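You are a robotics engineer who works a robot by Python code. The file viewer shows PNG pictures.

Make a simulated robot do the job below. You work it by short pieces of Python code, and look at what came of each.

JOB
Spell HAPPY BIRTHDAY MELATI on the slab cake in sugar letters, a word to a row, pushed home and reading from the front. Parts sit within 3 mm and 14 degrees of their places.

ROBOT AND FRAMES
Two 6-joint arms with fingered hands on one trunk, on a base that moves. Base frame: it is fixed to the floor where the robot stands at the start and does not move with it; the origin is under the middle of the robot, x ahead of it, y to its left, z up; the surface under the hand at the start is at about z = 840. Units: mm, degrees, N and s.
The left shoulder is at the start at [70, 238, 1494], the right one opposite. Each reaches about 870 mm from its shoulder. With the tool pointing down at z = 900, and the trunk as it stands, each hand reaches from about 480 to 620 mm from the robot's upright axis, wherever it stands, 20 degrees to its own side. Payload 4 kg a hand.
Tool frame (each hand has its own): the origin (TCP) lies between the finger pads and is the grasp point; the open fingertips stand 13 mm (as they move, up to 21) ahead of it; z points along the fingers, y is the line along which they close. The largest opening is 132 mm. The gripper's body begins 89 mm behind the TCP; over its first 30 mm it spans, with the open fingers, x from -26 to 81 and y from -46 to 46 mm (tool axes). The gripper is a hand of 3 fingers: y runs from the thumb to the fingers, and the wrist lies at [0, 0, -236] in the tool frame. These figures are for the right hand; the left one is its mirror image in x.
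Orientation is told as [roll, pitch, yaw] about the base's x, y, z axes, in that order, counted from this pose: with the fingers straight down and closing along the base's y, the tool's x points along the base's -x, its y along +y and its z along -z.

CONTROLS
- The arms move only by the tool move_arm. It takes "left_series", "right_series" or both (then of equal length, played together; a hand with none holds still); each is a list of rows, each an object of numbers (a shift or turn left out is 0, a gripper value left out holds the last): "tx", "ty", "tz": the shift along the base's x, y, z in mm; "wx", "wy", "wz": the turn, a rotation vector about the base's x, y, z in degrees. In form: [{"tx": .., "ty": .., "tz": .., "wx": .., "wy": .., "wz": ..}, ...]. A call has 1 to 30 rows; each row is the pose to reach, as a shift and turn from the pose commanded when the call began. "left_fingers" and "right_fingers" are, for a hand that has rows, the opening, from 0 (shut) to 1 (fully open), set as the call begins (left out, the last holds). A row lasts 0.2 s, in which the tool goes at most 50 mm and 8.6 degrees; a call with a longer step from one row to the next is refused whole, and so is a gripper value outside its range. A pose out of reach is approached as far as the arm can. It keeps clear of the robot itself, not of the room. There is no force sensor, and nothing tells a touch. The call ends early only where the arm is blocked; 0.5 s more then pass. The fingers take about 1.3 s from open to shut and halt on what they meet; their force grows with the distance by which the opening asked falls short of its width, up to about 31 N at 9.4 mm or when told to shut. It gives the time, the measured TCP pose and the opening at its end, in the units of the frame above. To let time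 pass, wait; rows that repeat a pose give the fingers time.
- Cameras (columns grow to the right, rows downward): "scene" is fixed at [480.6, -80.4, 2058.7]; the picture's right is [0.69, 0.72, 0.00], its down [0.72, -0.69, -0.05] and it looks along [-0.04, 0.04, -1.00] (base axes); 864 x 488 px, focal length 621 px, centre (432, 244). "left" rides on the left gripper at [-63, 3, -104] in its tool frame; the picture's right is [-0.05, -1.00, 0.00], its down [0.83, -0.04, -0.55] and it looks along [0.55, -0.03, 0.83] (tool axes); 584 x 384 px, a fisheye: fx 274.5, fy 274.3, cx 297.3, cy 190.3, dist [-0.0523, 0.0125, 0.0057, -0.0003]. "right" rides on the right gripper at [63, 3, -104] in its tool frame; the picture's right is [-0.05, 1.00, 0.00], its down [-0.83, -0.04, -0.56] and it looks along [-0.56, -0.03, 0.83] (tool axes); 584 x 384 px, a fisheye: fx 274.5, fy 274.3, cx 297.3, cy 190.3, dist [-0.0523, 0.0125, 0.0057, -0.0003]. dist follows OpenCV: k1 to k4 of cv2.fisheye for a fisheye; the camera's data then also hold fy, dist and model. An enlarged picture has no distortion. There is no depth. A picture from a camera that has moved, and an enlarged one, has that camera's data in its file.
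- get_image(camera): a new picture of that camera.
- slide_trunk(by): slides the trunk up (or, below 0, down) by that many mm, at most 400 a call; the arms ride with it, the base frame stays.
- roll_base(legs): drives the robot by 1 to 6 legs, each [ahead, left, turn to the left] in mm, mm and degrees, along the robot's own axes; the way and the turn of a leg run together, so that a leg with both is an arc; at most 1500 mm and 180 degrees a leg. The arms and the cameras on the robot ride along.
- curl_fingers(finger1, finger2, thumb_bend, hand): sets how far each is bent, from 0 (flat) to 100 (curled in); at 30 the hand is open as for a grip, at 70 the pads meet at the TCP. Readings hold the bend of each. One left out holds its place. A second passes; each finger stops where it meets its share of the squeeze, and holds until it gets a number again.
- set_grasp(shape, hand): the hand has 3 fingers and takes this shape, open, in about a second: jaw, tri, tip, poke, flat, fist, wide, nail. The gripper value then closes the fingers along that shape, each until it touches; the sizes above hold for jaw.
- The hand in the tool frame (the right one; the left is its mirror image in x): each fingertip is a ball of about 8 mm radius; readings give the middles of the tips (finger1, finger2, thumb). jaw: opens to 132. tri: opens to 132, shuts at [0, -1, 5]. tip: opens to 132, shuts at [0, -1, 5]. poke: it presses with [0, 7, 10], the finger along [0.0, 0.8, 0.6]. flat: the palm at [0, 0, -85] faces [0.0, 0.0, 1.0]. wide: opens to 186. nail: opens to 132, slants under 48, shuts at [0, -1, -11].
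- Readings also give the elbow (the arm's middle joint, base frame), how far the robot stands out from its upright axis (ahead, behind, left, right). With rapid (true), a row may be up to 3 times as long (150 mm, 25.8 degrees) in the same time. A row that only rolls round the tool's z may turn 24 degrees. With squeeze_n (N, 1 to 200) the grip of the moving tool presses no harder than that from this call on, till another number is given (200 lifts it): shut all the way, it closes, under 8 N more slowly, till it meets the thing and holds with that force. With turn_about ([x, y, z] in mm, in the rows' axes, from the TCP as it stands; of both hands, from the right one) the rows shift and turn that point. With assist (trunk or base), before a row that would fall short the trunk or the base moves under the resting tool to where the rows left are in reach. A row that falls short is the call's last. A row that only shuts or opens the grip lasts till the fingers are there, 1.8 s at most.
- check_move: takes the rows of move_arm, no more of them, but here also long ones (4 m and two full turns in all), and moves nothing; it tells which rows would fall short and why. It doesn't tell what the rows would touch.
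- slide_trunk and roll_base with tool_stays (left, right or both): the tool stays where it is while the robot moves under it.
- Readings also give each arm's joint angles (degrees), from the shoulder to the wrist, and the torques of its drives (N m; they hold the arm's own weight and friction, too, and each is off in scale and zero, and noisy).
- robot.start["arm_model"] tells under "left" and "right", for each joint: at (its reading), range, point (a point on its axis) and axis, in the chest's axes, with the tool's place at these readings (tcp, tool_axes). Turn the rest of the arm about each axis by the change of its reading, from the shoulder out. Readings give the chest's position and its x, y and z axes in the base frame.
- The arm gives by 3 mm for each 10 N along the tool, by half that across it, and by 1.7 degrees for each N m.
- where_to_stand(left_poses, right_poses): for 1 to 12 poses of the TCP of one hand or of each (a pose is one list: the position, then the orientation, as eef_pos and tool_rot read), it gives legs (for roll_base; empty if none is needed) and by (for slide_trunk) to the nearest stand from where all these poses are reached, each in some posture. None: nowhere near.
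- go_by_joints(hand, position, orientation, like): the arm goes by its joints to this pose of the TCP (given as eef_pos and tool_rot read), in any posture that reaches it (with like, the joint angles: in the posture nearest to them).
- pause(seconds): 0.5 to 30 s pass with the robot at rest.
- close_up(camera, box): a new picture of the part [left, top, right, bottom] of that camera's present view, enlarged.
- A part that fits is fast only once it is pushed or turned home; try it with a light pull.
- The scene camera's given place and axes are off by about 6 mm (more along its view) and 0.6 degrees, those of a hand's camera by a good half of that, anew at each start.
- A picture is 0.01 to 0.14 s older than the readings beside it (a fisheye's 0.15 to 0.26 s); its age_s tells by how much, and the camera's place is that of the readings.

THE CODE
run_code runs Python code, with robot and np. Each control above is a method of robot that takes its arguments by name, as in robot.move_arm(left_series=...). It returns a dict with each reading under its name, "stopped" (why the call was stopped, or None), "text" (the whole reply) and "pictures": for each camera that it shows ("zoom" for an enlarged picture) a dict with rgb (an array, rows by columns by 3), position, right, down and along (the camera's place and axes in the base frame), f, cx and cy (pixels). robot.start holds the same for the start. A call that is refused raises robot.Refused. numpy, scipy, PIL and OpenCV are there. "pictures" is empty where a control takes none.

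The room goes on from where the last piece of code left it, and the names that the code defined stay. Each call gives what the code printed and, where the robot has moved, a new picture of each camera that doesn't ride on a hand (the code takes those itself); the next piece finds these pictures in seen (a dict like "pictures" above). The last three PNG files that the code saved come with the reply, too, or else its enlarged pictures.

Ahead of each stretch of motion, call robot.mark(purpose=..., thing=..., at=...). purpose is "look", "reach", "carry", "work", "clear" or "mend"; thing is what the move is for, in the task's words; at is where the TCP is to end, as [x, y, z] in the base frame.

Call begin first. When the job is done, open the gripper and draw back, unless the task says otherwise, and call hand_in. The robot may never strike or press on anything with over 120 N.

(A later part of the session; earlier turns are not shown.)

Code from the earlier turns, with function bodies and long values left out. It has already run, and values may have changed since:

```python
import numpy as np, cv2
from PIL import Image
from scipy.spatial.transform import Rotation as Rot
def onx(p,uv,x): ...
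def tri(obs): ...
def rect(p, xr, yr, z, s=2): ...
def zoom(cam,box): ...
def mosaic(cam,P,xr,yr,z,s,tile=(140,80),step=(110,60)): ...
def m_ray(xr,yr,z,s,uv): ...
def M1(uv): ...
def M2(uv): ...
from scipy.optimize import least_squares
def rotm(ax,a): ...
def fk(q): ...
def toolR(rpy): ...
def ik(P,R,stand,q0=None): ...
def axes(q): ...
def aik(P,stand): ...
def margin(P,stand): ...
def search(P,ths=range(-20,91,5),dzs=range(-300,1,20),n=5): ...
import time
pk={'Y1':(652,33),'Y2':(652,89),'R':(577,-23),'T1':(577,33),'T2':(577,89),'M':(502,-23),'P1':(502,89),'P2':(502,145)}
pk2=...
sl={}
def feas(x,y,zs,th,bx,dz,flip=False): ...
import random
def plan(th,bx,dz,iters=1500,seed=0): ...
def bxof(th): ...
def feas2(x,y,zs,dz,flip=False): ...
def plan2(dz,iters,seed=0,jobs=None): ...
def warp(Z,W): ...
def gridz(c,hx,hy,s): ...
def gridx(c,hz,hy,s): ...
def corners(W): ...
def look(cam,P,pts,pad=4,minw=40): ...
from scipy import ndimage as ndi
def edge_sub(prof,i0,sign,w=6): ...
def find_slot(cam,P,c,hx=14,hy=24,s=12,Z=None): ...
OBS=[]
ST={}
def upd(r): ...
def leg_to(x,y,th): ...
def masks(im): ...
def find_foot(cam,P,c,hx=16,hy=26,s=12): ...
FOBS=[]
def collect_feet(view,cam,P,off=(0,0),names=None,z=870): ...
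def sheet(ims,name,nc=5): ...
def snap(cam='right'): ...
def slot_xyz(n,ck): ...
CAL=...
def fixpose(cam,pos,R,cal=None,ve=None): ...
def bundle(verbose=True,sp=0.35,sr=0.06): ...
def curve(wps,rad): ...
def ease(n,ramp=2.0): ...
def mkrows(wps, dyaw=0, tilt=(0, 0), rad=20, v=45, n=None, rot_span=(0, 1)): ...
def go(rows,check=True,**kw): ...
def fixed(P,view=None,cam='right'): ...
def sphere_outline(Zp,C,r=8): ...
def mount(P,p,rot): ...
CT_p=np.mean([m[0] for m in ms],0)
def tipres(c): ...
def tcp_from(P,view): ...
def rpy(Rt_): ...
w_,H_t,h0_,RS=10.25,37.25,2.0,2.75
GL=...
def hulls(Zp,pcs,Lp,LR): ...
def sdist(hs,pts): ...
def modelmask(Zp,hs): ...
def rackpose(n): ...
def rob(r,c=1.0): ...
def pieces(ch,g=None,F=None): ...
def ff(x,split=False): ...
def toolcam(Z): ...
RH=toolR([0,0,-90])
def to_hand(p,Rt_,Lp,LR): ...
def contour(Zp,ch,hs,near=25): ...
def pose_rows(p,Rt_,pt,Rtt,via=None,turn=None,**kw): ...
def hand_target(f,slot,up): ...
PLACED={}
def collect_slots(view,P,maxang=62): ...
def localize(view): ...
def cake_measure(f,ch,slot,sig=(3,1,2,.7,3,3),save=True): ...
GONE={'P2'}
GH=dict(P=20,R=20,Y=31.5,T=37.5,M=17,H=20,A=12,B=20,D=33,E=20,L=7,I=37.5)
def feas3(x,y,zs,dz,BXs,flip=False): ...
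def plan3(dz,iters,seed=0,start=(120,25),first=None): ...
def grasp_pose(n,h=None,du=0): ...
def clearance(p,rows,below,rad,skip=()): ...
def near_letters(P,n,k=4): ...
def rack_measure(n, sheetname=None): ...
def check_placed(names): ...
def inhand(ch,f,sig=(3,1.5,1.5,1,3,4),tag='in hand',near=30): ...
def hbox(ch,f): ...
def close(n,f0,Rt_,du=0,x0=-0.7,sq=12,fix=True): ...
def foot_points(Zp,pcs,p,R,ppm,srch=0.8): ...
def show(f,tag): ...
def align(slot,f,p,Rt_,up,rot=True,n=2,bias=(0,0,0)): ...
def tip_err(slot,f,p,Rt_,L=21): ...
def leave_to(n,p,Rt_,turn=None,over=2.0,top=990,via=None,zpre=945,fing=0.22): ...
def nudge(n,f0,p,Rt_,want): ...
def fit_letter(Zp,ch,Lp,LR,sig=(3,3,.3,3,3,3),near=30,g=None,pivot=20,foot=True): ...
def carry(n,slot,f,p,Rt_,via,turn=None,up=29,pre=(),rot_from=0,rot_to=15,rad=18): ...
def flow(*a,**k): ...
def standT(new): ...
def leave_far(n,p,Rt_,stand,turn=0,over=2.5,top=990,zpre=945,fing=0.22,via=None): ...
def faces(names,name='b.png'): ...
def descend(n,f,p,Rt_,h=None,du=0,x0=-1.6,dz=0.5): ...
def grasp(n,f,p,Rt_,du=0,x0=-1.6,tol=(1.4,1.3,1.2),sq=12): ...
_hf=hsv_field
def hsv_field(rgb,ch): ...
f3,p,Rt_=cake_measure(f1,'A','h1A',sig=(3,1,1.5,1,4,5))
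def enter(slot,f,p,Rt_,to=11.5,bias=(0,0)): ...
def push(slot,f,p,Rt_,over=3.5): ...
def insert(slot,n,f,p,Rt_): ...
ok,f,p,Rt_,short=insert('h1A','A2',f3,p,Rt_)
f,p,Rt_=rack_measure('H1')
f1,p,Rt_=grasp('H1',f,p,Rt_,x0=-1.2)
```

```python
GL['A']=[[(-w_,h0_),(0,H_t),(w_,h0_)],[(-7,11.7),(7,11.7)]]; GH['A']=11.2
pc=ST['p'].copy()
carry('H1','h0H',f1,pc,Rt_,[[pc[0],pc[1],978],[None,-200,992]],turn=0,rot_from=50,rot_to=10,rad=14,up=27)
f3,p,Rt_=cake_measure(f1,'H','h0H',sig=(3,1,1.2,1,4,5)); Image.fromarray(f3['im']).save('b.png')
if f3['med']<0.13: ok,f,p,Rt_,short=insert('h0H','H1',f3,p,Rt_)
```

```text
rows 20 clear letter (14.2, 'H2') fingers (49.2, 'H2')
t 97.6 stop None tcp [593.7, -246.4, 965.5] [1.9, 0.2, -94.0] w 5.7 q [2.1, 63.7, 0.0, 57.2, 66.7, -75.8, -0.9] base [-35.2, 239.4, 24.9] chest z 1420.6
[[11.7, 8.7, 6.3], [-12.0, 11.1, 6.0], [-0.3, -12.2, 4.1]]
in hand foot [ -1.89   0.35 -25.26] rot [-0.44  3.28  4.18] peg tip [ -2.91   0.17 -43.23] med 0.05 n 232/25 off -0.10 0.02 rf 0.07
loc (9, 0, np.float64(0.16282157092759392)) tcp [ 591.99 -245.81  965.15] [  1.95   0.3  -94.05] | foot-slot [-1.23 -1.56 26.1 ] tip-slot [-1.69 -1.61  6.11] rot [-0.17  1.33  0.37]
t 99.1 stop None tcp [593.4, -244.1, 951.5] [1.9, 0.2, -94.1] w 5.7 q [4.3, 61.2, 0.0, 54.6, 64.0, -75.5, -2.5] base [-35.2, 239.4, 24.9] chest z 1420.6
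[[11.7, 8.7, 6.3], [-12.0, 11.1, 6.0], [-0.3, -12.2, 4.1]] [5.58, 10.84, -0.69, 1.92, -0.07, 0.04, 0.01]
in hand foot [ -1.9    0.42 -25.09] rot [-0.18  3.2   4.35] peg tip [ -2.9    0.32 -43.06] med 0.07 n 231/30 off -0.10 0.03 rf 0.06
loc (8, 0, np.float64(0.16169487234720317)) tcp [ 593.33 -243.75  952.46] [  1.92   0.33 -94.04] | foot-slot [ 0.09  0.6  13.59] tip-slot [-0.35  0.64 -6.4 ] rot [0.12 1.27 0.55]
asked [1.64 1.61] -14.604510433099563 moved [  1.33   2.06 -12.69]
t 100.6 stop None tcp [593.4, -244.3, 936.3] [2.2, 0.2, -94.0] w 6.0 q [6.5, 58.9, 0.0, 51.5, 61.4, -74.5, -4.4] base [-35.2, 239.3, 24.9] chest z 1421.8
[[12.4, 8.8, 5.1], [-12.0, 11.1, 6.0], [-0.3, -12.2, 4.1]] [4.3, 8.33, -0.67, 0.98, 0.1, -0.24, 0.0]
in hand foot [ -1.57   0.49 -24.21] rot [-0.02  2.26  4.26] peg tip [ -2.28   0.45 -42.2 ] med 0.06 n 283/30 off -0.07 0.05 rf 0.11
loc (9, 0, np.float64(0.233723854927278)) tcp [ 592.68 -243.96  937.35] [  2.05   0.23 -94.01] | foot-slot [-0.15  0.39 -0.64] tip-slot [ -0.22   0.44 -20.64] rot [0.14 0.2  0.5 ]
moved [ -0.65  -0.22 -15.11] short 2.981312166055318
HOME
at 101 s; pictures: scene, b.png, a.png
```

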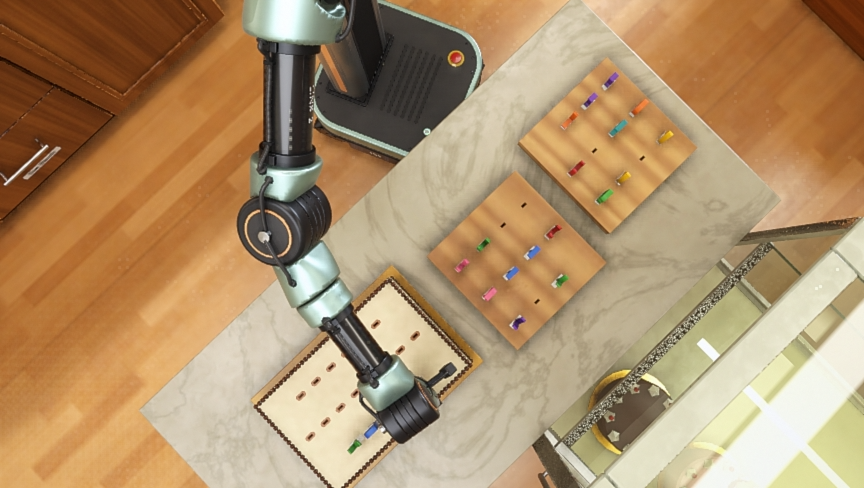

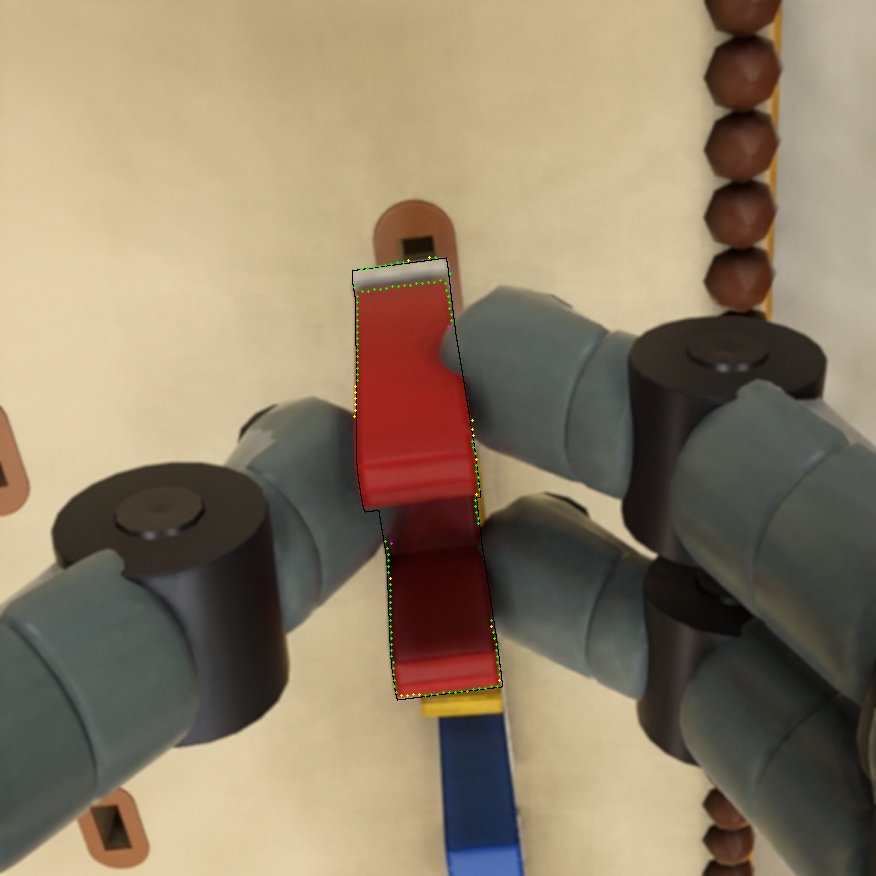

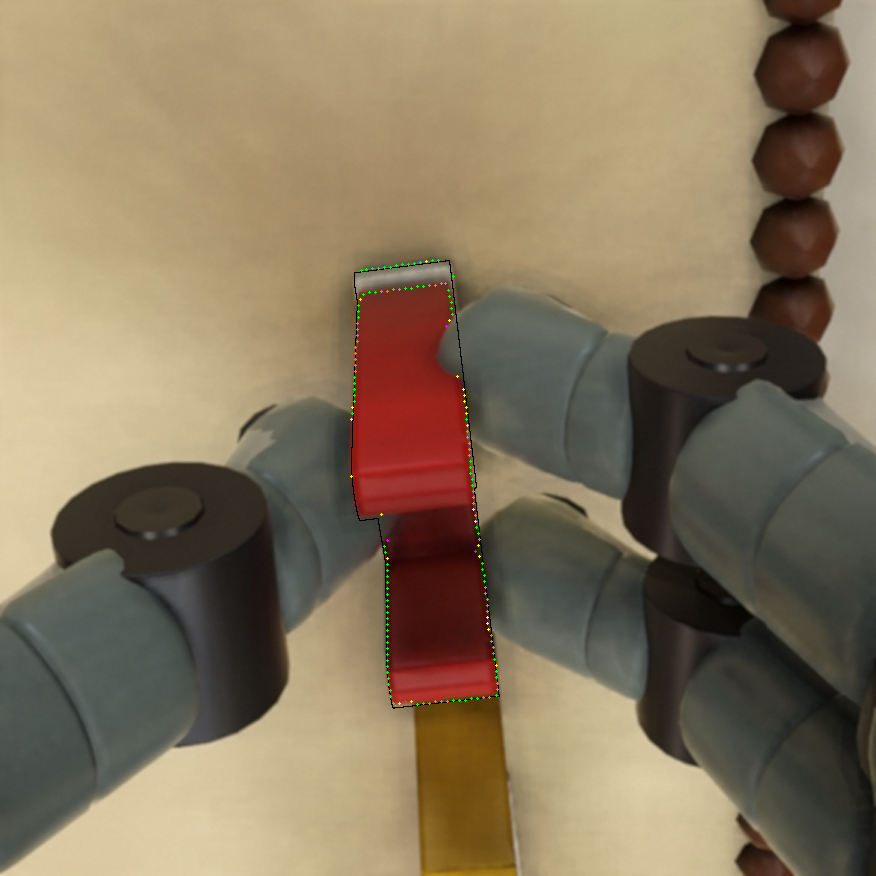

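```python
DZ=-70
def marg(n,stand,lean=3):
    if n in sl:
        x,y,_=slot_xyz(n,CAL['ck']); zg=913+GH[n[-1]]+4.5; P=[(x+l*4.1,y,z) for z in (zg-3,zg+75) for l in (-lean,lean)]
    else:
        x,y=CAL['ft'][n]; zg=873+GH[n[0]]+4.5; P=[(x,y,z) for z in (zg,max(zg+35,945))]
    k=aik(P,(*stand,DZ)); m=np.minimum.reduce([632-k['d'],(0.97-k['sa'])*300,(k['sa']+0.385)*300,(115-k['wp'])*4])
    if n in pk: m=np.minimum(m,(k['az']-8.5)*3)
    return m.min()
def best_stand(names,near=None,wnear=0.0):
    out=[]
    for th in np.arange(-5,50,2.5):
        for by in range(-100,460,10):
            for back in (5,30):
                st=(float(round(bxof(th)-back)),by,float(th)); m=min(marg(n,st) for n in names)
                out.append((min(m,22)-(wnear*np.hypot(by-near[1],6*(th-near[2])) if near is not None else 0),round(m,1),st))
    out.sort(reverse=True); return out[0][1:]
for grp in (['H2','b4H'],['H2','b4H','B','b0B'],['H2','b4H','b5D'],['E','m1E','L'],['L','m2L'],['E','m1E','L','m2L'],['m2L','B','b0B','A3','m3A'],['I2','b1I','A1'],['I2','b1I','A1','E','m1E','L'],['b6A','Y2','b7Y'],['b6A','Y2','b7Y','T2','b3T','M','m0M','R','b2R','b5D'],['D','b5D'],['D','b1I','I2','A1'],['m5I','T1','m4T']):
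    print(grp,best_stand(grp))
```

```text
['H2', 'b4H'] (np.float64(19.4), (-46.0, 200, 15.0))
['H2', 'b4H', 'B', 'b0B'] (np.float64(14.2), (-17.0, 240, 12.5))
['H2', 'b4H', 'b5D'] (np.float64(14.9), (-46.0, 180, 15.0))
['E', 'm1E', 'L'] (np.float64(9.7), (-34.0, 370, 7.5))
['L', 'm2L'] (np.float64(4.9), (-42.0, 320, 12.5))
['E', 'm1E', 'L', 'm2L'] (np.float64(-2.2), (-38.0, 330, 10.0))
['m2L', 'B', 'b0B', 'A3', 'm3A'] (np.float64(8.3), (-9.0, 300, 7.5))
['I2', 'b1I', 'A1'] (np.float64(5.0), (-21.0, 380, 15.0))
['I2', 'b1I', 'A1', 'E', 'm1E', 'L'] (np.float64(-8.6), (-13.0, 400, 10.0))
['b6A', 'Y2', 'b7Y'] (np.float64(8.0), (-17.0, 140, 12.5))
['b6A', 'Y2', 'b7Y', 'T2', 'b3T', 'M', 'm0M', 'R', 'b2R', 'b5D'] (np.float64(5.4), (-17.0, 130, 12.5))
['D', 'b5D'] (np.float64(-7.0), (-54.0, 220, 22.5))
['D', 'b1I', 'I2', 'A1'] (np.float64(5.0), (-21.0, 380, 15.0))
['m5I', 'T1', 'm4T'] (np.float64(23.8), (-34.0, 30, 7.5))
at 101 s; pictures: none, as the robot has not moved
```

```python
st=(-40,205,15); print([round(marg(n,st),1) for n in ('H2','b4H')])
leave_far('H2',p,Rt_,st,over=short,top=992)
check_placed(['h0H','h1A'])
f,p,Rt_=rack_measure('H2')
faces(['B'],'c.png')
f1,p,Rt_=grasp('H2',f,p,Rt_,x0=-1.0)
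```

```text
[np.float64(23.3), np.float64(18.0)]
rows 22 (4.2, 'h0H') (17.0, 'D') [501.18 377.01 945.  ]
CHECK: right hand would fall short: row 19, 20, 21, 22 (row 19: the arm would meet the robot's body; short by 29.0 mm and 1.0 degrees; no clear posture reaches the last pose from here; it does with the base 0.0 mm ahead and 100.0 to the left; it does with the tool turned by [9.0, 12.0, 0.0] degrees about the base axes; with assist the robot looks for a place from which the rows are in reach)
right fingertips at the last pose, as now bent (base frame): [[509.0, 390.0, 938.0], [515.0, 367.0, 938.0], [490.0, 375.0, 939.0]]
Traceback (most recent call last):
  File "code67", line 3, in <module>
    leave_far('H2',p,Rt_,st,over=short,top=992)
    ~~~~~~~~~^^^^^^^^^^^^^^^^^^^^^^^^^^^^^^^^^^
  File "code59", line 11, in leave_far
    robot.mark(purpose='reach',thing='letter '+n[0],at=pt.tolist()); go(rows,right_fingers=fing)
                                                                     ~~^^^^^^^^^^^^^^^^^^^^^^^^^
  File "code22", line 5, in go
    if not tx.startswith('every row is in reach'): print('CHECK:',tx); raise RuntimeError('not in reach')
                                                                       ^^^^^^^^^^^^^^^^^^^^^^^^^^^^^^^^^^
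RuntimeError: not in reach
at 101 s; pictures: scene
```

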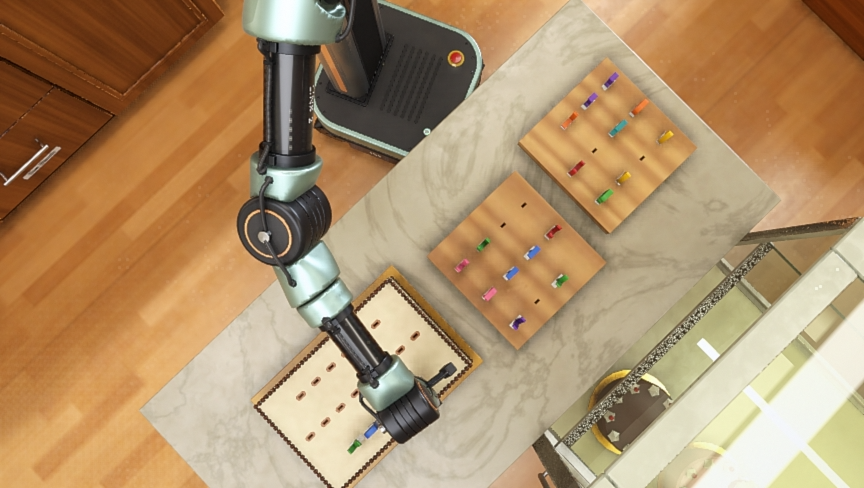

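```python
def reach_ok(P,yaw=None):
    d=np.array(P)-ST['p']; mid=np.array([600,0,990])-ST['p']
    rows=[dict(tx=0,ty=0,tz=50),dict(tx=float(mid[0]),ty=float(mid[1]),tz=float(mid[2])),dict(tx=float(d[0]),ty=float(d[1]),tz=float(d[2]))]
    return robot.check_move(right_series=rows)['text']
b=ST['base']; Rb=rotm([0,0,1],b[2])
for z in (945,890):
    for xr in (460,500,540,580,620,650):
        lo,hi=-230,0
        for k in range(6):
            m=(lo+hi)/2; P=np.r_[b[:2],0]+Rb@[xr,m,z]; t=reach_ok(P)
            if t.startswith('every'): lo=m
            else: hi=m; why=t[:110]
        k=aik([np.r_[b[:2],0]+Rb@[xr,lo,z]],(*b,DZ)); print(z,xr,round(lo),{a:round(float(v[0]),2) for a,v in k.items()},why[30:])
```

```text
945 460 -190 {'d': 458.33, 'sa': -0.16, 'a': -8.94, 'pit': 8.84, 'e': 99.07, 'wp': 107.8, 'az': 23.43} ow 3 (row 3: the arm would meet the robot's body; short by 4.0 mm and 0.0 degree
945 500 -183 {'d': 493.4, 'sa': -0.15, 'a': -8.79, 'pit': 15.96, 'e': 89.63, 'wp': 105.59, 'az': 24.96} ow 3 (row 3: the arm would meet the robot's body; short by 4.0 mm and 0.0 degree
945 540 -162 {'d': 531.12, 'sa': -0.18, 'a': -10.5, 'pit': 23.55, 'e': 78.28, 'wp': 102.01, 'az': 27.07} ow 3 (row 3: the arm would meet the robot's body; short by 7.0 mm and 0.0 degree
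945 580 -126 {'d': 572.59, 'sa': -0.23, 'a': -13.18, 'pit': 32.55, 'e': 63.41, 'wp': 96.53, 'az': 30.8} ow 3 (row 3: the arm would meet the robot's body; short by 4.0 mm and 0.0 degree
945 620 -61 {'d': 623.46, 'sa': -0.3, 'a': -17.26, 'pit': 47.66, 'e': 35.99, 'wp': 85.07, 'az': 38.84} ow 3 (row 3: the arm would meet the robot's body; short by 16.0 mm and 0.0 degre
945 650 -90 {'d': 642.81, 'sa': -0.23, 'a': -13.39, 'pit': 61.28, 'e': 12.0, 'wp': 74.04, 'az': 38.53} ow 3 (row 3: the arm is stretched; short by 3.0 mm and 0.0 degrees; the last pos
890 460 -180 {'d': 490.41, 'sa': -0.17, 'a': -9.51, 'pit': 7.51, 'e': 90.47, 'wp': 97.98, 'az': 24.82} ow 3 (row 3: the arm would meet the robot's body; short by 7.0 mm and 0.0 degree
890 500 -172 {'d': 523.49, 'sa': -0.16, 'a': -9.27, 'pit': 15.02, 'e': 80.7, 'wp': 95.84, 'az': 26.4} ow 3 (row 3: the arm would meet the robot's body; short by 7.0 mm and 0.0 degree
890 540 -155 {'d': 559.05, 'sa': -0.18, 'a': -10.27, 'pit': 23.27, 'e': 68.65, 'wp': 92.23, 'az': 28.63} ow 3 (row 3: the arm would meet the robot's body; short by 4.0 mm and 0.0 degree
890 580 -108 {'d': 601.24, 'sa': -0.24, 'a': -13.72, 'pit': 34.23, 'e': 50.28, 'wp': 85.38, 'az': 33.65} ow 3 (row 3: the arm would meet the robot's body; short by 4.0 mm and 0.0 degree
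890 620 -75 {'d': 642.78, 'sa': -0.25, 'a': -14.73, 'pit': 55.5, 'e': 12.0, 'wp': 68.62, 'az': 40.39} ow 3 (row 3: the arm is stretched; short by 5.0 mm and 0.0 degrees; the last pos
890 650 -230 {'d': 648.78, 'sa': -0.01, 'a': -0.63, 'pit': 56.95, 'e': 12.0, 'wp': 68.96, 'az': 25.56} ow 3 (row 3: the arm is stretched; short by 9.0 mm and 0.0 degrees; the last pos
at 101 s; pictures: scene
```

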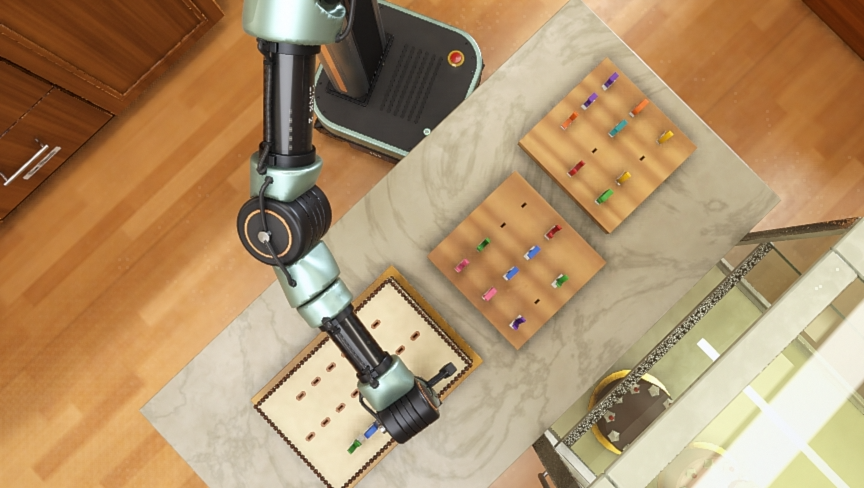

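```python
def mvec(n,S,lean=3,dz=None):
    dz=DZ if dz is None else dz
    if n in sl:
        x,y,_=slot_xyz(n,CAL['ck']); zg=913+GH[n[-1]]+4.5; P=[(x+l*4.1,y,z) for z in (zg-3,zg+72) for l in (-lean,lean+(4 if n[-1]=='Y' else 0))]
    else:
        x,y=CAL['ft'][n]; zg=873+GH[n[0]]+4.5; P=[(x,y,z) for z in (zg,max(zg+35,945))]
    S=np.atleast_2d(np.array(S,float)); out=np.full(len(S),1e9)
    for q in P:
        k=aik(np.tile(q,(len(S),1)),(S[:,0],S[:,1],S[:,2],dz)); lim=-8.7-np.maximum(k['pit']-18,0)*0.29
        m=np.minimum.reduce([632-k['d'],(0.97-k['sa'])*300,(k['a']-lim)*6,(115-k['wp'])*4])
        if n in pk: m=np.minimum(m,(k['az']-8.5)*3)
        out=np.minimum(out,m)
    return out
def marg(n,st): return float(mvec(n,[st])[0])
SG=np.array([(round(bxof(th)-back),by,th) for th in np.arange(-5,56,5) for by in range(-100,521,20) for back in (5,35)],float)
def plan4(iters,seed,thr=6,dz=None):
    S=np.vstack([SG,ST['base']]); Dd=np.sqrt(((S[:,None,:2]-S[None,:,:2])**2).sum(-1)+(6*(S[:,None,2]-S[None,:,2]))**2); Cc=Dd+300*(Dd>0)
    names=[n for n in list(pk)+list(pk2) if n not in GONE]+[n for n in sl if n not in PLACED]
    M={n:mvec(n,S,dz=dz) for n in names}; F={n:np.flatnonzero(M[n]>thr) for n in names}; F['start']=np.array([len(S)-1])
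    pen={n:np.maximum(20-M[n][F[n]],0)*2 for n in names}
    pool={}
    for n in names:
        if n not in sl: pool.setdefault(n[0],[]).append(n)
    jobs=[[pool[s[-1]].pop(),s] for s in sl if s not in PLACED]; N=len(jobs); cache={}
    def cost(jobs,back=False):
        prev='start'; c=np.zeros(1); bp=[]; seq=[n for j in jobs for n in j]
        for n in seq:
            if (prev,n) not in cache: cache[prev,n]=(Cc[np.ix_(F[prev],F[n])]+pen[n]).astype(np.float32)
            Mx=c[:,None].astype(np.float32)+cache[prev,n]; c=Mx.min(0); prev=n
            if back: bp.append(Mx.argmin(0))
        if not back: return c.min()
        i=c.argmin(); out=[]
        for b,n in zip(bp[::-1],seq[::-1]): out.append(tuple(int(round(v)) for v in S[F[n][i]])); i=b[i]
        return out[::-1]
    rnd=random.Random(seed); cur=cost(jobs)
    for it in range(iters):
        J=[list(j) for j in jobs]; a,b=rnd.sample(range(N),2)
        if J[a][0][0]==J[b][0][0] and rnd.random()<.7: J[a][0],J[b][0]=J[b][0],J[a][0]
        else: J.insert(b,J.pop(a))
        c=cost(J)
        if c<=cur+150*(1-it/iters)*rnd.random(): jobs,cur=J,c
    return cur,jobs,cost(jobs,True)
def showplan(c,J,B):
    print(round(c),'moves',sum(a!=b for a,b in zip([tuple(int(round(v)) for v in ST['base'])]+B[:-1],B))); print('; '.join(f'{j[0]}>{j[1]} {B[2*i]}{B[2*i+1] if B[2*i+1]!=B[2*i] else ""}' for i,j in enumerate(J)))
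t=time.time()
for c in sorted([plan4(3500,s) for s in range(4)],key=lambda t:t[0])[:3]: showplan(*c)
print(time.time()-t)
```

```text
6291 moves 15
H2>b4H (-35, 239, 25)(-21, 240, 15); I1>b1I (-66, 360, 30)(-51, 320, 15); B>b0B (-51, 320, 15); A3>m3A (-51, 320, 15)(-43, 280, 10); E>m1E (-57, 360, 20)(-43, 360, 10); L>m2L (-51, 380, 15)(-43, 320, 10); I2>m5I (-62, 360, 25)(-43, 220, 10); D>b5D (-66, 200, 30)(-51, 160, 15); M>m0M (-51, 160, 15); T2>b3T (-51, 160, 15); A1>b6A (-36, 260, 30)(-21, 160, 15); Y2>b7Y (-21, 160, 15)(-43, 60, 10); R>b2R (-43, 60, 10); T1>m4T (-43, 60, 10)
6297 moves 15
H2>b4H (-35, 239, 25)(-51, 200, 15); D>b5D (-66, 200, 30)(-51, 140, 15); T2>b3T (-51, 140, 15); M>m0M (-51, 140, 15); I1>m5I (-70, 260, 40)(-43, 220, 10); A1>m3A (-27, 320, 20)(-43, 280, 10); E>m1E (-57, 360, 20)(-43, 360, 10); L>m2L (-51, 380, 15)(-43, 320, 10); I2>b1I (-62, 360, 25)(-51, 320, 15); B>b0B (-51, 320, 15); A3>b6A (-51, 320, 15)(-21, 160, 15); Y2>b7Y (-21, 160, 15)(-43, 60, 10); R>b2R (-43, 60, 10); T1>m4T (-43, 60, 10)
6348 moves 15
A3>b6A (-35, 239, 25)(-21, 160, 15); Y2>b7Y (-21, 160, 15)(-43, 60, 10); R>b2R (-43, 60, 10); T1>m4T (-43, 60, 10); D>b5D (-66, 200, 30)(-51, 140, 15); T2>b3T (-51, 140, 15); M>m0M (-51, 140, 15); I1>m5I (-70, 260, 40)(-43, 220, 10); E>m1E (-57, 360, 20)(-43, 360, 10); L>m2L (-51, 380, 15)(-43, 320, 10); B>b0B (-43, 320, 10); A1>m3A (-27, 340, 20)(-43, 280, 10); I2>b1I (-62, 360, 25)(-51, 300, 15); H2>b4H (-51, 300, 15)(-21, 240, 15)
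14.112670660018921
at 101 s; pictures: none, as the robot has not moved
```

```python
leave_to('H2',p,Rt_,turn=0,over=short,top=994)
check_placed(['h0H','h1A'])
f,p,Rt_=rack_measure('H2')
faces(['B'],'c.png')
f1,p,Rt_=grasp('H2',f,p,Rt_,x0=-1.0)
```

```text
rows 19 (4.6, 'h0H')
t 105.7 stop None tcp [511.7, 248.1, 943.0] [-0.3, -0.1, -90.2] w 30.1 q [16.3, -2.2, 0.0, 89.6, -2.1, -106.1, 25.0] base [-35.2, 239.4, 24.9] chest z 1421.1
h0H [-0.13 -0.33 -0.01 -2.42 -0.3  -0.04 -0.15  0.02] 95 0.1
h1A [-0.04 -0.35 -0.02  0.21  0.09 -2.83 -0.19 -0.02] 98 0.09
rack foot [ -0.51   2.7  -69.11] rot [-0.17 -0.42  0.18] peg tip [ -0.38   2.65 -87.11] med 0.03 n 415/43 off -0.09 0.02 rf -0.00
loc (0, 0, 0) [0. 0. 0. 0. 0. 0.] tcp [511.94 247.65 941.8 ] [ -0.35  -0.09 -89.97] fit shift [-2.08  1.89 -0.3  -0.26 -0.07  0.21]
t 107.1 stop None tcp [512.8, 249.8, 898.9] [-0.3, -0.1, -90.2] w 30.1 q [15.6, -2.3, 0.0, 82.6, -2.1, -98.5, 25.3] base [-35.2, 239.4, 24.9] chest z 1421.1
rack foot [ -0.65   1.19 -26.11] rot [-0.11 -0.46  0.14] peg tip [ -0.51   1.15 -44.11] med 0.03 n 468/45 off -0.08 0.03 rf 0.01
loc (0, 0, 0) [0. 0. 0. 0. 0. 0.] tcp [511.92 250.5  898.67] [ -0.33  -0.07 -90.11] fit shift [-1.99  3.28 -0.42 -0.18 -0.12  0.03]
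nudge [ 0.35  1.19 -1.31]
t 107.8 stop None tcp [512.9, 252.3, 897.6] [-0.4, -0.1, -90.1] w 30.1 q [15.7, -2.5, 0.0, 82.1, -2.3, -98.1, 25.3] base [-35.2, 239.4, 24.9] chest z 1421.1
rack foot [ -0.81  -0.83 -24.85] rot [ 0.16 -0.37  0.1 ] peg tip [ -0.69  -0.78 -42.85] med 0.04 n 475/46 off -0.01 0.07 rf 0.09
loc (0, 0, 0) [0. 0. 0. 0. 0. 0.] tcp [512.18 251.34 898.32] [ -0.41  -0.1  -90.1 ] fit shift [-1.87  2.    0.49  0.06  0.04  0.  ]
t 109.3 stop None tcp [513.3, 252.0, 897.7] [-0.4, -0.1, -90.1] w 6.5 q [15.8, -2.5, 0.0, 82.1, -2.3, -98.1, 25.3] base [-35.2, 239.4, 24.9] chest z 1421.1
[[12.2, 13.1, 5.0], [-11.5, 10.7, 4.8], [0.6, -11.1, 3.7]]
shut foot [ -0.68  -0.44 -24.91] rot [ 0.17  2.02 -5.48] peg tip [ -1.31  -0.36 -42.89] med 0.05 n 407/44 off -0.03 0.05 rf 0.04
at 109 s; pictures: scene, b.png, c.png, a.png
```

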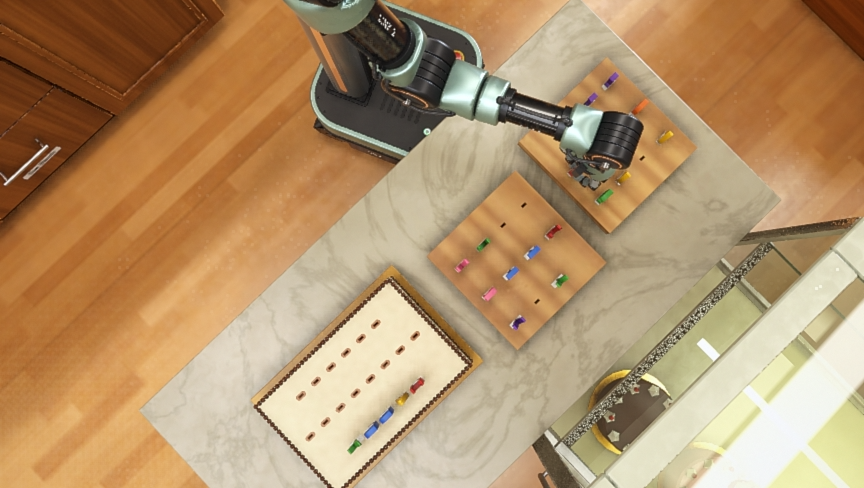

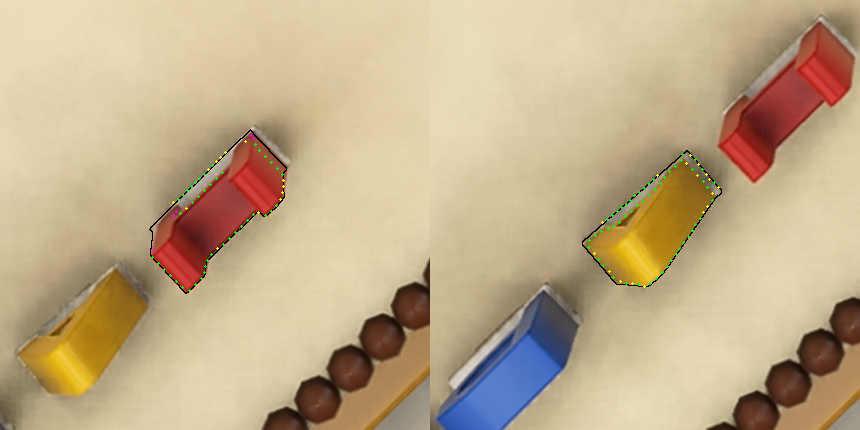

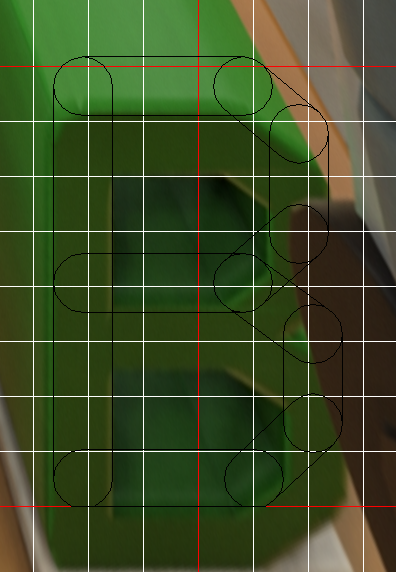

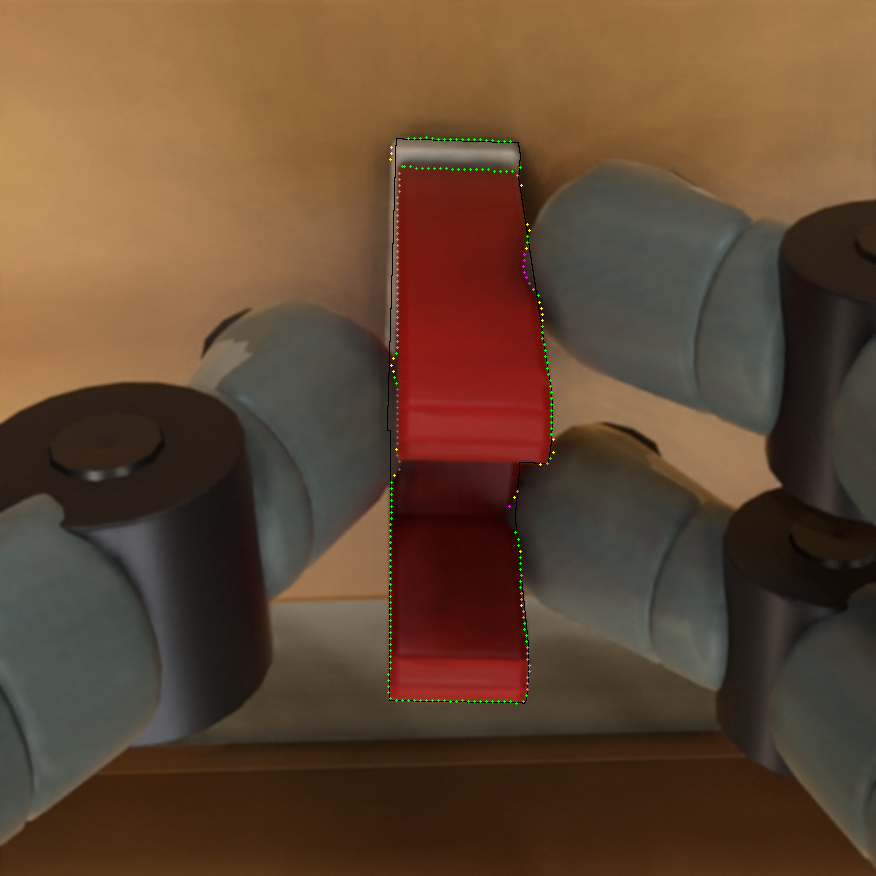

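```python
def localize(view,P=None):
    ob=[o for o in OBS if o[0]==view]; fo=[o for o in FOBS if o[0]==view]; x0=np.zeros(6); lo=[o for o in LOBS if o[0]==view]
    P=P or LASTP.get('P')
    if P is not None: x0[:3]=0.5*(ST['p']+toolR(ST['rot'])@CT_p-P['position'])
    def f(x):
        a=[]
        for v,cam,n,pos,R,dc in ob:
            pos,R=fixpose(cam,pos,R,None,x); d=R@dc; X=slot_xyz(n,CAL['ck']); a+=list(rob((pos+d*(X[2]-pos[2])/d[2]-X)[:2]/0.05,2))
        for v,cam,n,pos,R,dc,ax,sg in fo:
            pos,R=fixpose(cam,pos,R,None,x); d=R@dc; z=CAL['zr'][int(n in pk2)]; X=pos+d*(z-pos[2])/d[2]
            a.append(rob((X[ax]-CAL['ft'][n][ax]-sg*(5.5,14)[ax])/0.3,2))
        for v,pos,R,dc,X,sg in lo:
            pos,R=fixpose('right',pos,R,None,x); d=R@dc; a+=list(rob((pos+d*(X[2]-pos[2])/d[2]-X)[:2]/sg,2))
        return np.r_[a,(x-x0)/[1.6,1.6,.65,.1,.1,.1]]
    s=least_squares(f,x0); CAL['views'][view]=s.x; return len(ob),len(fo),len(lo),round(float(np.abs(s.fun[:-6]).mean()),2) if len(s.fun)>6 else 0
LOBS=[]; LASTP={}
def snap(cam='right'):
    P=robot.get_image(camera=cam)['pictures'][cam]
    if cam=='right': LASTP['P']=P
    return P
def carry_far(n,slot,f,Rt_,stand,up=45,turn=0,ztop=978,zmid=None,via=None,rot_from=50):
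    pc=ST['p'].copy(); pt,Rtt=hand_target(f,slot,up); T,Rr=standT(stand); q=T(pt); d=q[:2]-pc[:2]; d/=np.linalg.norm(d)
    via=via or [[pc[0],pc[1],ztop],[*(q[:2]-70*d),max(q[2],zmid or ztop)]]
    rows=flow(pc,Rt_,q,Rr@Rtt,via=via,turn=turn,rot_from=rot_from,rot_to=10,rad=14,v0=14,v1=14,acc=7)
    bl=-f['p'][2]+25; c1=clearance(pc,rows,bl,17); c2=clearance(q,[dict(zip(('tx','ty','tz'),pt-q))],bl,35); print('rows',len(rows),c1,c2,q)
    if c1[0]<3 or c2[0]<6 or len(rows)>30: raise RuntimeError('path')
    robot.mark(purpose='carry',thing='letter '+n[0],at=hand_target(f,slot,-1)[0].tolist()); go(rows)
    r=upd(robot.roll_base(legs=[leg_to(*stand)])); print(r['right_fingertips'])
def align(slot,f,p,Rt_,up,rot=True,n=2,bias=(0,0,0)):
    if rot: pt,Rtt=hand_target(f,slot,up)
    else: pt,Rtt=p-tip_err(slot,f,p,Rt_)+[0,0,up-18],Rt_
    pt=pt+bias; D=p[2]-pt[2]
    if D>12: rows=flow(p,Rt_,pt,Rtt,via=[[pt[0],pt[1],max(p[2]-12,pt[2]+6)]],rad=5,v=18,v0=14,v1=4,rot_to=max(D-14,0),acc=4)
    else: rows=pose_rows(p,Rt_,pt,Rtt,v=6,n=n)
    robot.mark(purpose='carry',thing='letter '+slot[-1],at=pt.tolist()); r=go(rows); print(r['right_fingertips']); return pt,Rtt
def insert(slot,n,f,p,Rt_):
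    for k in range(3):
        e=tip_err(slot,f,p,Rt_); rv=Rot.from_matrix(rotm([0,0,1],-CAL['ck'][3])@Rt_@RH.T@f['R']).as_rotvec(degrees=True)
        rot=(np.abs(rv)>[1.6,1.6,2.0]).any()
        if not rot and np.abs(e[:2]).max()<2.3 and e[2]<14: break
        if k==2: print('not settled'); return False,f,p,Rt_,0
        align(slot,f,p,Rt_,24-2*k,rot=rot); f,p,Rt_=cake_measure(f,slot[-1],slot,sig=(3,.7,.7,.7,3,3))
        if f['med']>0.14: print('poor fit'); return False,f,p,Rt_,0
    ok,f,p,Rt_=enter(slot,f,p,Rt_)
    if not ok: print('ENTER?'); return False,f,p,Rt_,0
    ok,f,p,Rt_,short=push(slot,f,p,Rt_); print('HOME' if ok else 'NOT HOME')
    if ok: PLACED[slot]=n
    return ok,f,p,Rt_,short
carry_far('H2','b4H',f1,Rt_,(-48,195,15))
f3,p,Rt_=cake_measure(f1,'H','b4H',sig=(3,1,1.0,1,4,5)); Image.fromarray(f3['im']).save('b.png')
if f3['med']<0.13: ok,f,p,Rt_,short=insert('b4H','H2',f3,p,Rt_)
```

```text
rows 17 (16.2, 'U') (-21.3, 'h0H') [ 621.77 -186.15  983.65]
Traceback (most recent call last):
  File "code71", line 50, in <module>
    carry_far('H2','b4H',f1,Rt_,(-48,195,15))
    ~~~~~~~~~^^^^^^^^^^^^^^^^^^^^^^^^^^^^^^^^
  File "code71", line 27, in carry_far
    if c1[0]<3 or c2[0]<6 or len(rows)>30: raise RuntimeError('path')
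                                           ^^^^^^^^^^^^^^^^^^^^^^^^^^
RuntimeError: path
at 109 s; pictures: none, as the robot has not moved
```

```python
carry_far('H2','b4H',f1,Rt_,(-48,195,15),up=74)
f3,p,Rt_=cake_measure(f1,'H','b4H',sig=(3,1,1.0,1,4,5)); Image.fromarray(f3['im']).save('b.png')
if f3['med']<0.13: ok,f,p,Rt_,short=insert('b4H','H2',f3,p,Rt_)
```

```text
rows 17 (26.7, 'U') (7.7, 'h0H') [ 621.77 -186.15 1012.65]
t 113.7 stop None tcp [621.5, -185.5, 1012.2] [2.0, -0.4, -75.2] w 5.8 q [9.0, 62.2, 0.0, 66.0, 61.1, -85.2, -11.0] base [-35.2, 239.4, 24.9] chest z 1421.5
t 115.5 stop None tcp [525.2, -339.4, 1011.2] [2.0, -0.1, -85.2] w 5.9 q [9.4, 62.0, 0.0, 65.6, 61.1, -85.5, -11.4] base [-47.2, 193.3, 14.8] chest z 1420.2
[[12.0, 12.3, 4.8], [-11.5, 10.7, 4.8], [-0.3, -9.7, 4.5]]
in hand foot [ -0.53  -0.3  -24.75] rot [ 0.74  2.94 -3.97] peg tip [ -1.44  -0.03 -42.72] med 0.07 n 242/32 off -0.06 -0.05 rf -0.18
loc (7, 0, 0, 0.18) tcp [ 524.55 -338.17 1011.61] [  2.04   0.02 -85.18] | foot-slot [-1.39 -0.68 73.12] tip-slot [-1.72 -0.41 53.13] rot [0.79 0.94 1.11]
t 117.6 stop None tcp [526.8, -338.9, 963.2] [2.0, -0.1, -85.2] w 5.9 q [12.6, 55.7, 0.0, 58.1, 54.7, -81.9, -16.0] base [-47.2, 193.5, 14.8] chest z 1419.6
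[[12.0, 12.3, 4.8], [-11.5, 10.7, 4.8], [-0.3, -9.7, 4.5]]
in hand foot [ -0.64  -0.1  -24.67] rot [ 1.18  3.18 -4.13] peg tip [ -1.62   0.3  -42.64] med 0.07 n 232/33 off -0.13 0.03 rf 0.06
loc (7, 0, 0, 0.28) tcp [ 526.79 -335.64  963.72] [  2.01  -0.03 -85.16] | foot-slot [ 0.7   2.03 25.32] tip-slot [0.27 2.44 5.32] rot [1.17 1.23 0.97]
t 118.3 stop None tcp [526.7, -340.4, 960.5] [2.0, 0.0, -85.1] w 5.9 q [12.8, 55.4, 0.0, 57.2, 54.5, -81.5, -16.7] base [-47.2, 193.5, 14.8] chest z 1419.6
[[12.0, 12.3, 4.8], [-11.5, 10.7, 4.8], [-0.3, -9.7, 4.5]]
in hand foot [ -0.64  -0.1  -24.76] rot [ 1.36  3.19 -4.16] peg tip [ -1.62   0.36 -42.73] med 0.06 n 234/23 off -0.13 0.02 rf 0.07
loc (6, 0, 0, 0.22) tcp [ 526.32 -338.4   961.62] [  1.93  -0.06 -85.12] | foot-slot [ 0.2  -0.74 23.11] tip-slot [-0.27 -0.28  3.12] rot [1.31 1.32 0.98]
t 119.4 stop None tcp [525.5, -340.5, 948.8] [1.9, 0.1, -85.2] w 5.9 q [13.7, 54.0, 0.0, 55.1, 53.2, -80.4, -17.9] base [-47.2, 193.5, 14.8] chest z 1419.6
[[12.0, 12.3, 4.8], [-11.5, 10.7, 4.8], [-0.3, -9.7, 4.5]] [6.99, 9.83, -0.75, 2.98, -0.14, -0.03, -0.02]
in hand foot [ -0.66  -0.09 -24.86] rot [ 1.61  3.23 -4.21] peg tip [ -1.65   0.45 -42.82] med 0.04 n 242/34 off -0.14 0.04 rf 0.13
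loc (7, 0, 0, 0.26) tcp [ 526.15 -338.63  950.93] [  2.    -0.04 -85.19] | foot-slot [ 0.04 -0.94 12.33] tip-slot [-0.42 -0.39 -7.65] rot [1.59 1.3  0.88]
asked [0.22 0.33] -11.613591486919972 moved [ -0.17  -0.24 -10.68]
t 120.7 stop None tcp [526.1, -338.2, 936.4] [2.3, -0.2, -85.2] w 6.7 q [14.9, 52.3, 0.0, 52.5, 51.4, -78.9, -19.2] base [-47.2, 193.5, 14.8] chest z 1421.8
[[12.7, 12.4, 3.8], [-11.8, 9.1, 5.2], [-0.3, -10.9, 4.3]] [5.43, 7.25, -0.62, 1.48, -0.05, -0.06, -0.03]
in hand foot [ -0.53  -0.94 -24.77] rot [ 0.66  2.29 -4.67] peg tip [ -1.24  -0.7  -42.76] med 0.07 n 283/33 off -0.10 0.04 rf 0.05
loc (7, 0, 0, 0.29) tcp [ 525.82 -337.3   936.7 ] [  2.22  -0.08 -85.17] | foot-slot [ 0.06 -0.5  -1.81] tip-slot [  0.03  -0.26 -21.8 ] rot [0.67 0.1  0.42]
moved [ -0.32   1.33 -14.23] short 2.6048507837225543
HOME
at 121 s; pictures: scene, b.png, a.png
```

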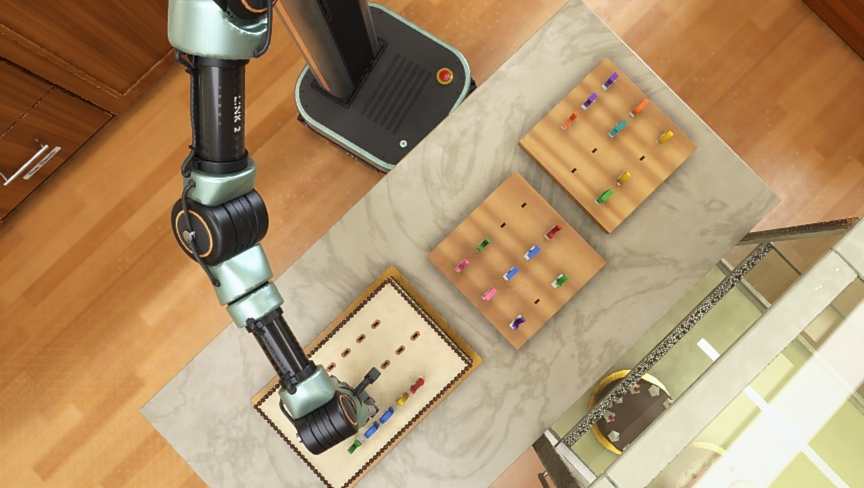

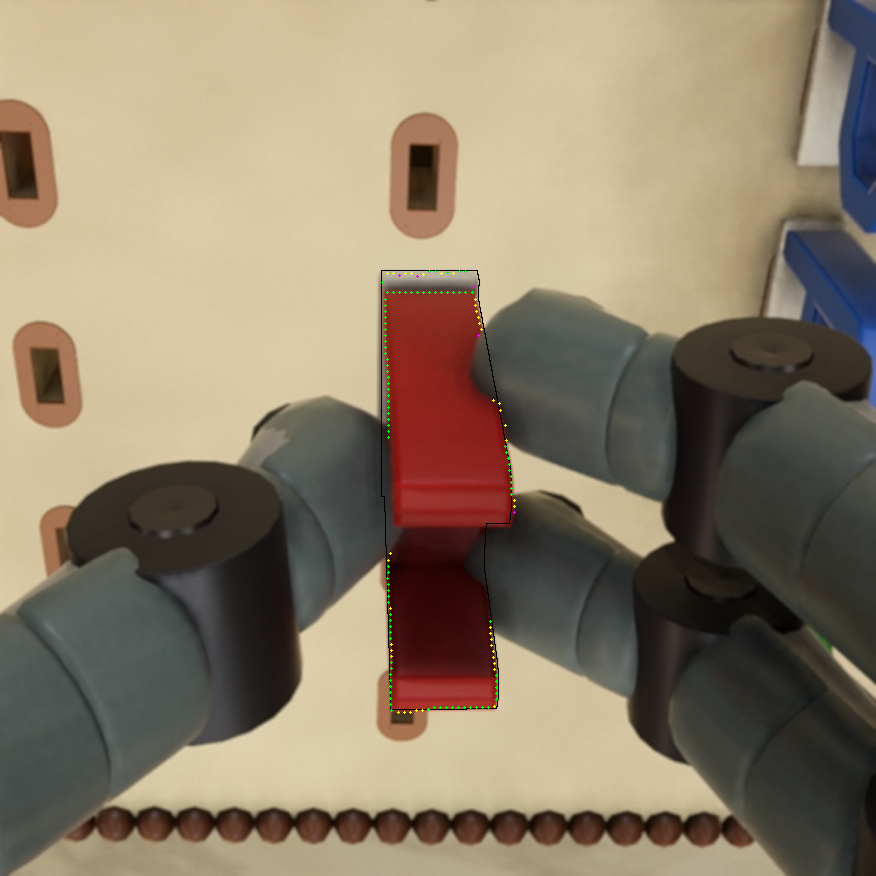

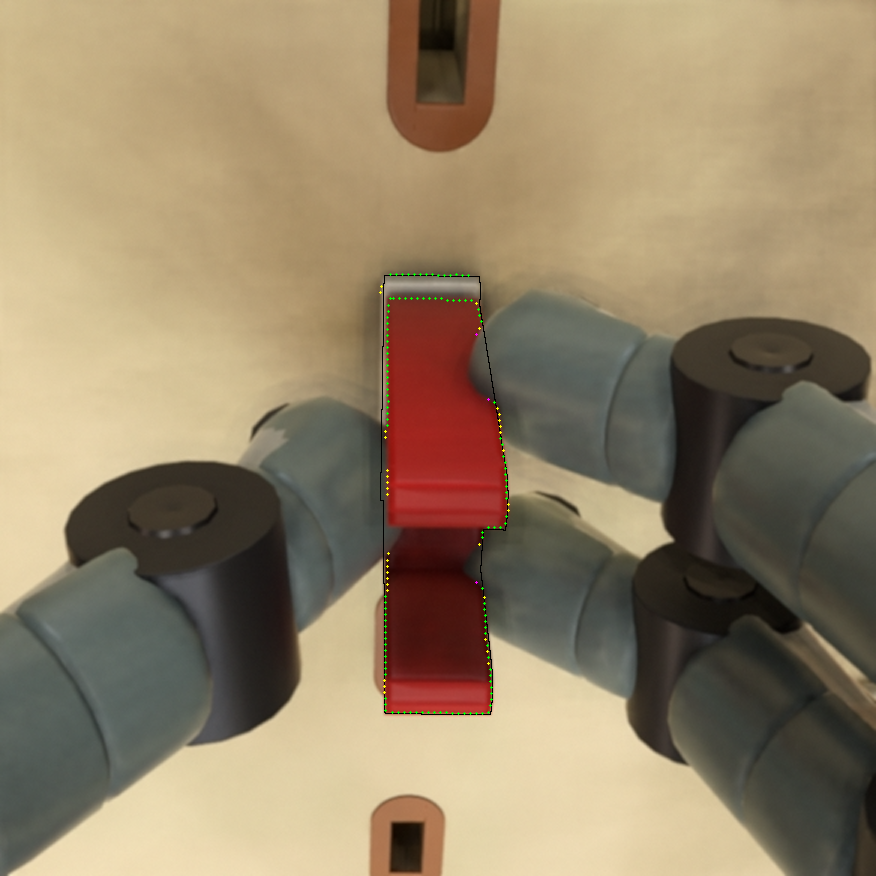

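```python
def grasp(n,f,p,Rt_,du=0,x0=-1.0,tol=(1.6,1.5,1.5),sq=12,dz=0.2):
    descend(n,f,p,Rt_,du=du,x0=x0,dz=dz); f0,p,Rt_=rack_measure(n); want=np.array([x0,du,-GH[n[0]]-4.5])
    if (np.abs(f0['p']-want)>tol).any(): print('nudge',f0['p']-want); f0,p,Rt_=nudge(n,f0,p,Rt_,want)
    robot.mark(purpose='reach',thing='letter '+n[0],at=p.tolist())
    r=upd(robot.move_arm(right_series=[dict(tx=0,ty=0,tz=0)],right_fingers=0.0,squeeze_n=sq)); print(r['right_fingertips'])
    f1=inhand(n[0],f0,sig=(3,1,.3,1,4,4),tag='shut'); Image.fromarray(f1['im']).save('a.png'); GONE.add(n)
    return f1,p,Rt_
st=(-66,205,30); print(marg('D',st))
leave_far('D',p,Rt_,st,over=short,top=996)
check_placed(['b4H'])
f,p,Rt_=rack_measure('D'); Image.fromarray(f['im']).save('c.png')
if f['med']<0.1: f1,p,Rt_=grasp('D',f,p,Rt_,du=-0.3)
```

```text
7.161183737521817
rows 21 (7.7, 'b4H') (17.0, 'A3') [565.83 244.77 945.  ]
t 126.1 stop None tcp [566.5, 242.8, 942.4] [-0.3, 0.2, -105.2] w 28.5 q [39.6, -13.2, 0.0, 51.4, -9.8, -91.7, 38.3] base [-47.2, 193.5, 14.8] chest z 1420.7
t 128.0 stop None tcp [514.4, 413.7, 942.4] [-0.3, 0.1, -90.1] w 28.5 q [39.6, -13.2, 0.0, 51.3, -9.8, -91.7, 38.3] base [-69.0, 207.3, 29.9] chest z 1420.4
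b4H [ 0.17 -0.36 -0.01 -2.04 -0.03 -0.24 -0.16  0.04] 110 0.09
rack foot [ -1.2    5.91 -69.97] rot [-0.23 -0.25  0.3 ] peg tip [ -1.13   5.84 -87.97] med 0.03 n 400/45 off -0.04 0.03 rf 0.00
loc (0, 6, 0, 0.44) [ 2.11 -4.4   0.05 -0.06 -0.01 -0.01] tcp [514.48 409.09 942.84] [ -0.25   0.09 -90.1 ] fit shift [-0.15 -0.04 -0.1  -0.14  0.    0.2 ]
t 129.9 stop None tcp [512.7, 419.2, 910.5] [-0.3, 0.1, -90.1] w 28.5 q [42.0, -13.0, 0.0, 41.6, -9.4, -84.4, 39.8] base [-68.9, 207.3, 29.9] chest z 1420.4
rack foot [ -2.39  -0.12 -37.85] rot [-0.1  -0.19  0.2 ] peg tip [ -2.33  -0.15 -55.85] med 0.04 n 435/49 off -0.00 0.05 rf 0.05
loc (0, 4, 0, 0.49) [ 2.92 -4.05 -0.54 -0.03 -0.03  0.03] tcp [515.38 415.34 910.82] [ -0.23   0.04 -90.07] fit shift [-0.28  0.06 -0.   -0.06  0.03  0.14]
t 131.5 stop None tcp [512.9, 419.2, 910.3] [-0.2, 0.1, -90.1] w 5.2 q [42.0, -13.0, 0.0, 41.5, -9.4, -84.4, 39.8] base [-68.9, 207.3, 29.9] chest z 1420.4
[[12.1, 8.7, 5.1], [-12.0, 11.4, 4.4], [0.2, -11.8, 3.9]]
shut foot [ -1.73  -0.07 -37.82] rot [0.08 1.67 4.4 ] peg tip [ -2.26  -0.07 -55.81] med 0.05 n 288/39 off -0.02 0.05 rf 0.05
at 132 s; pictures: scene, b.png, c.png, a.png
```

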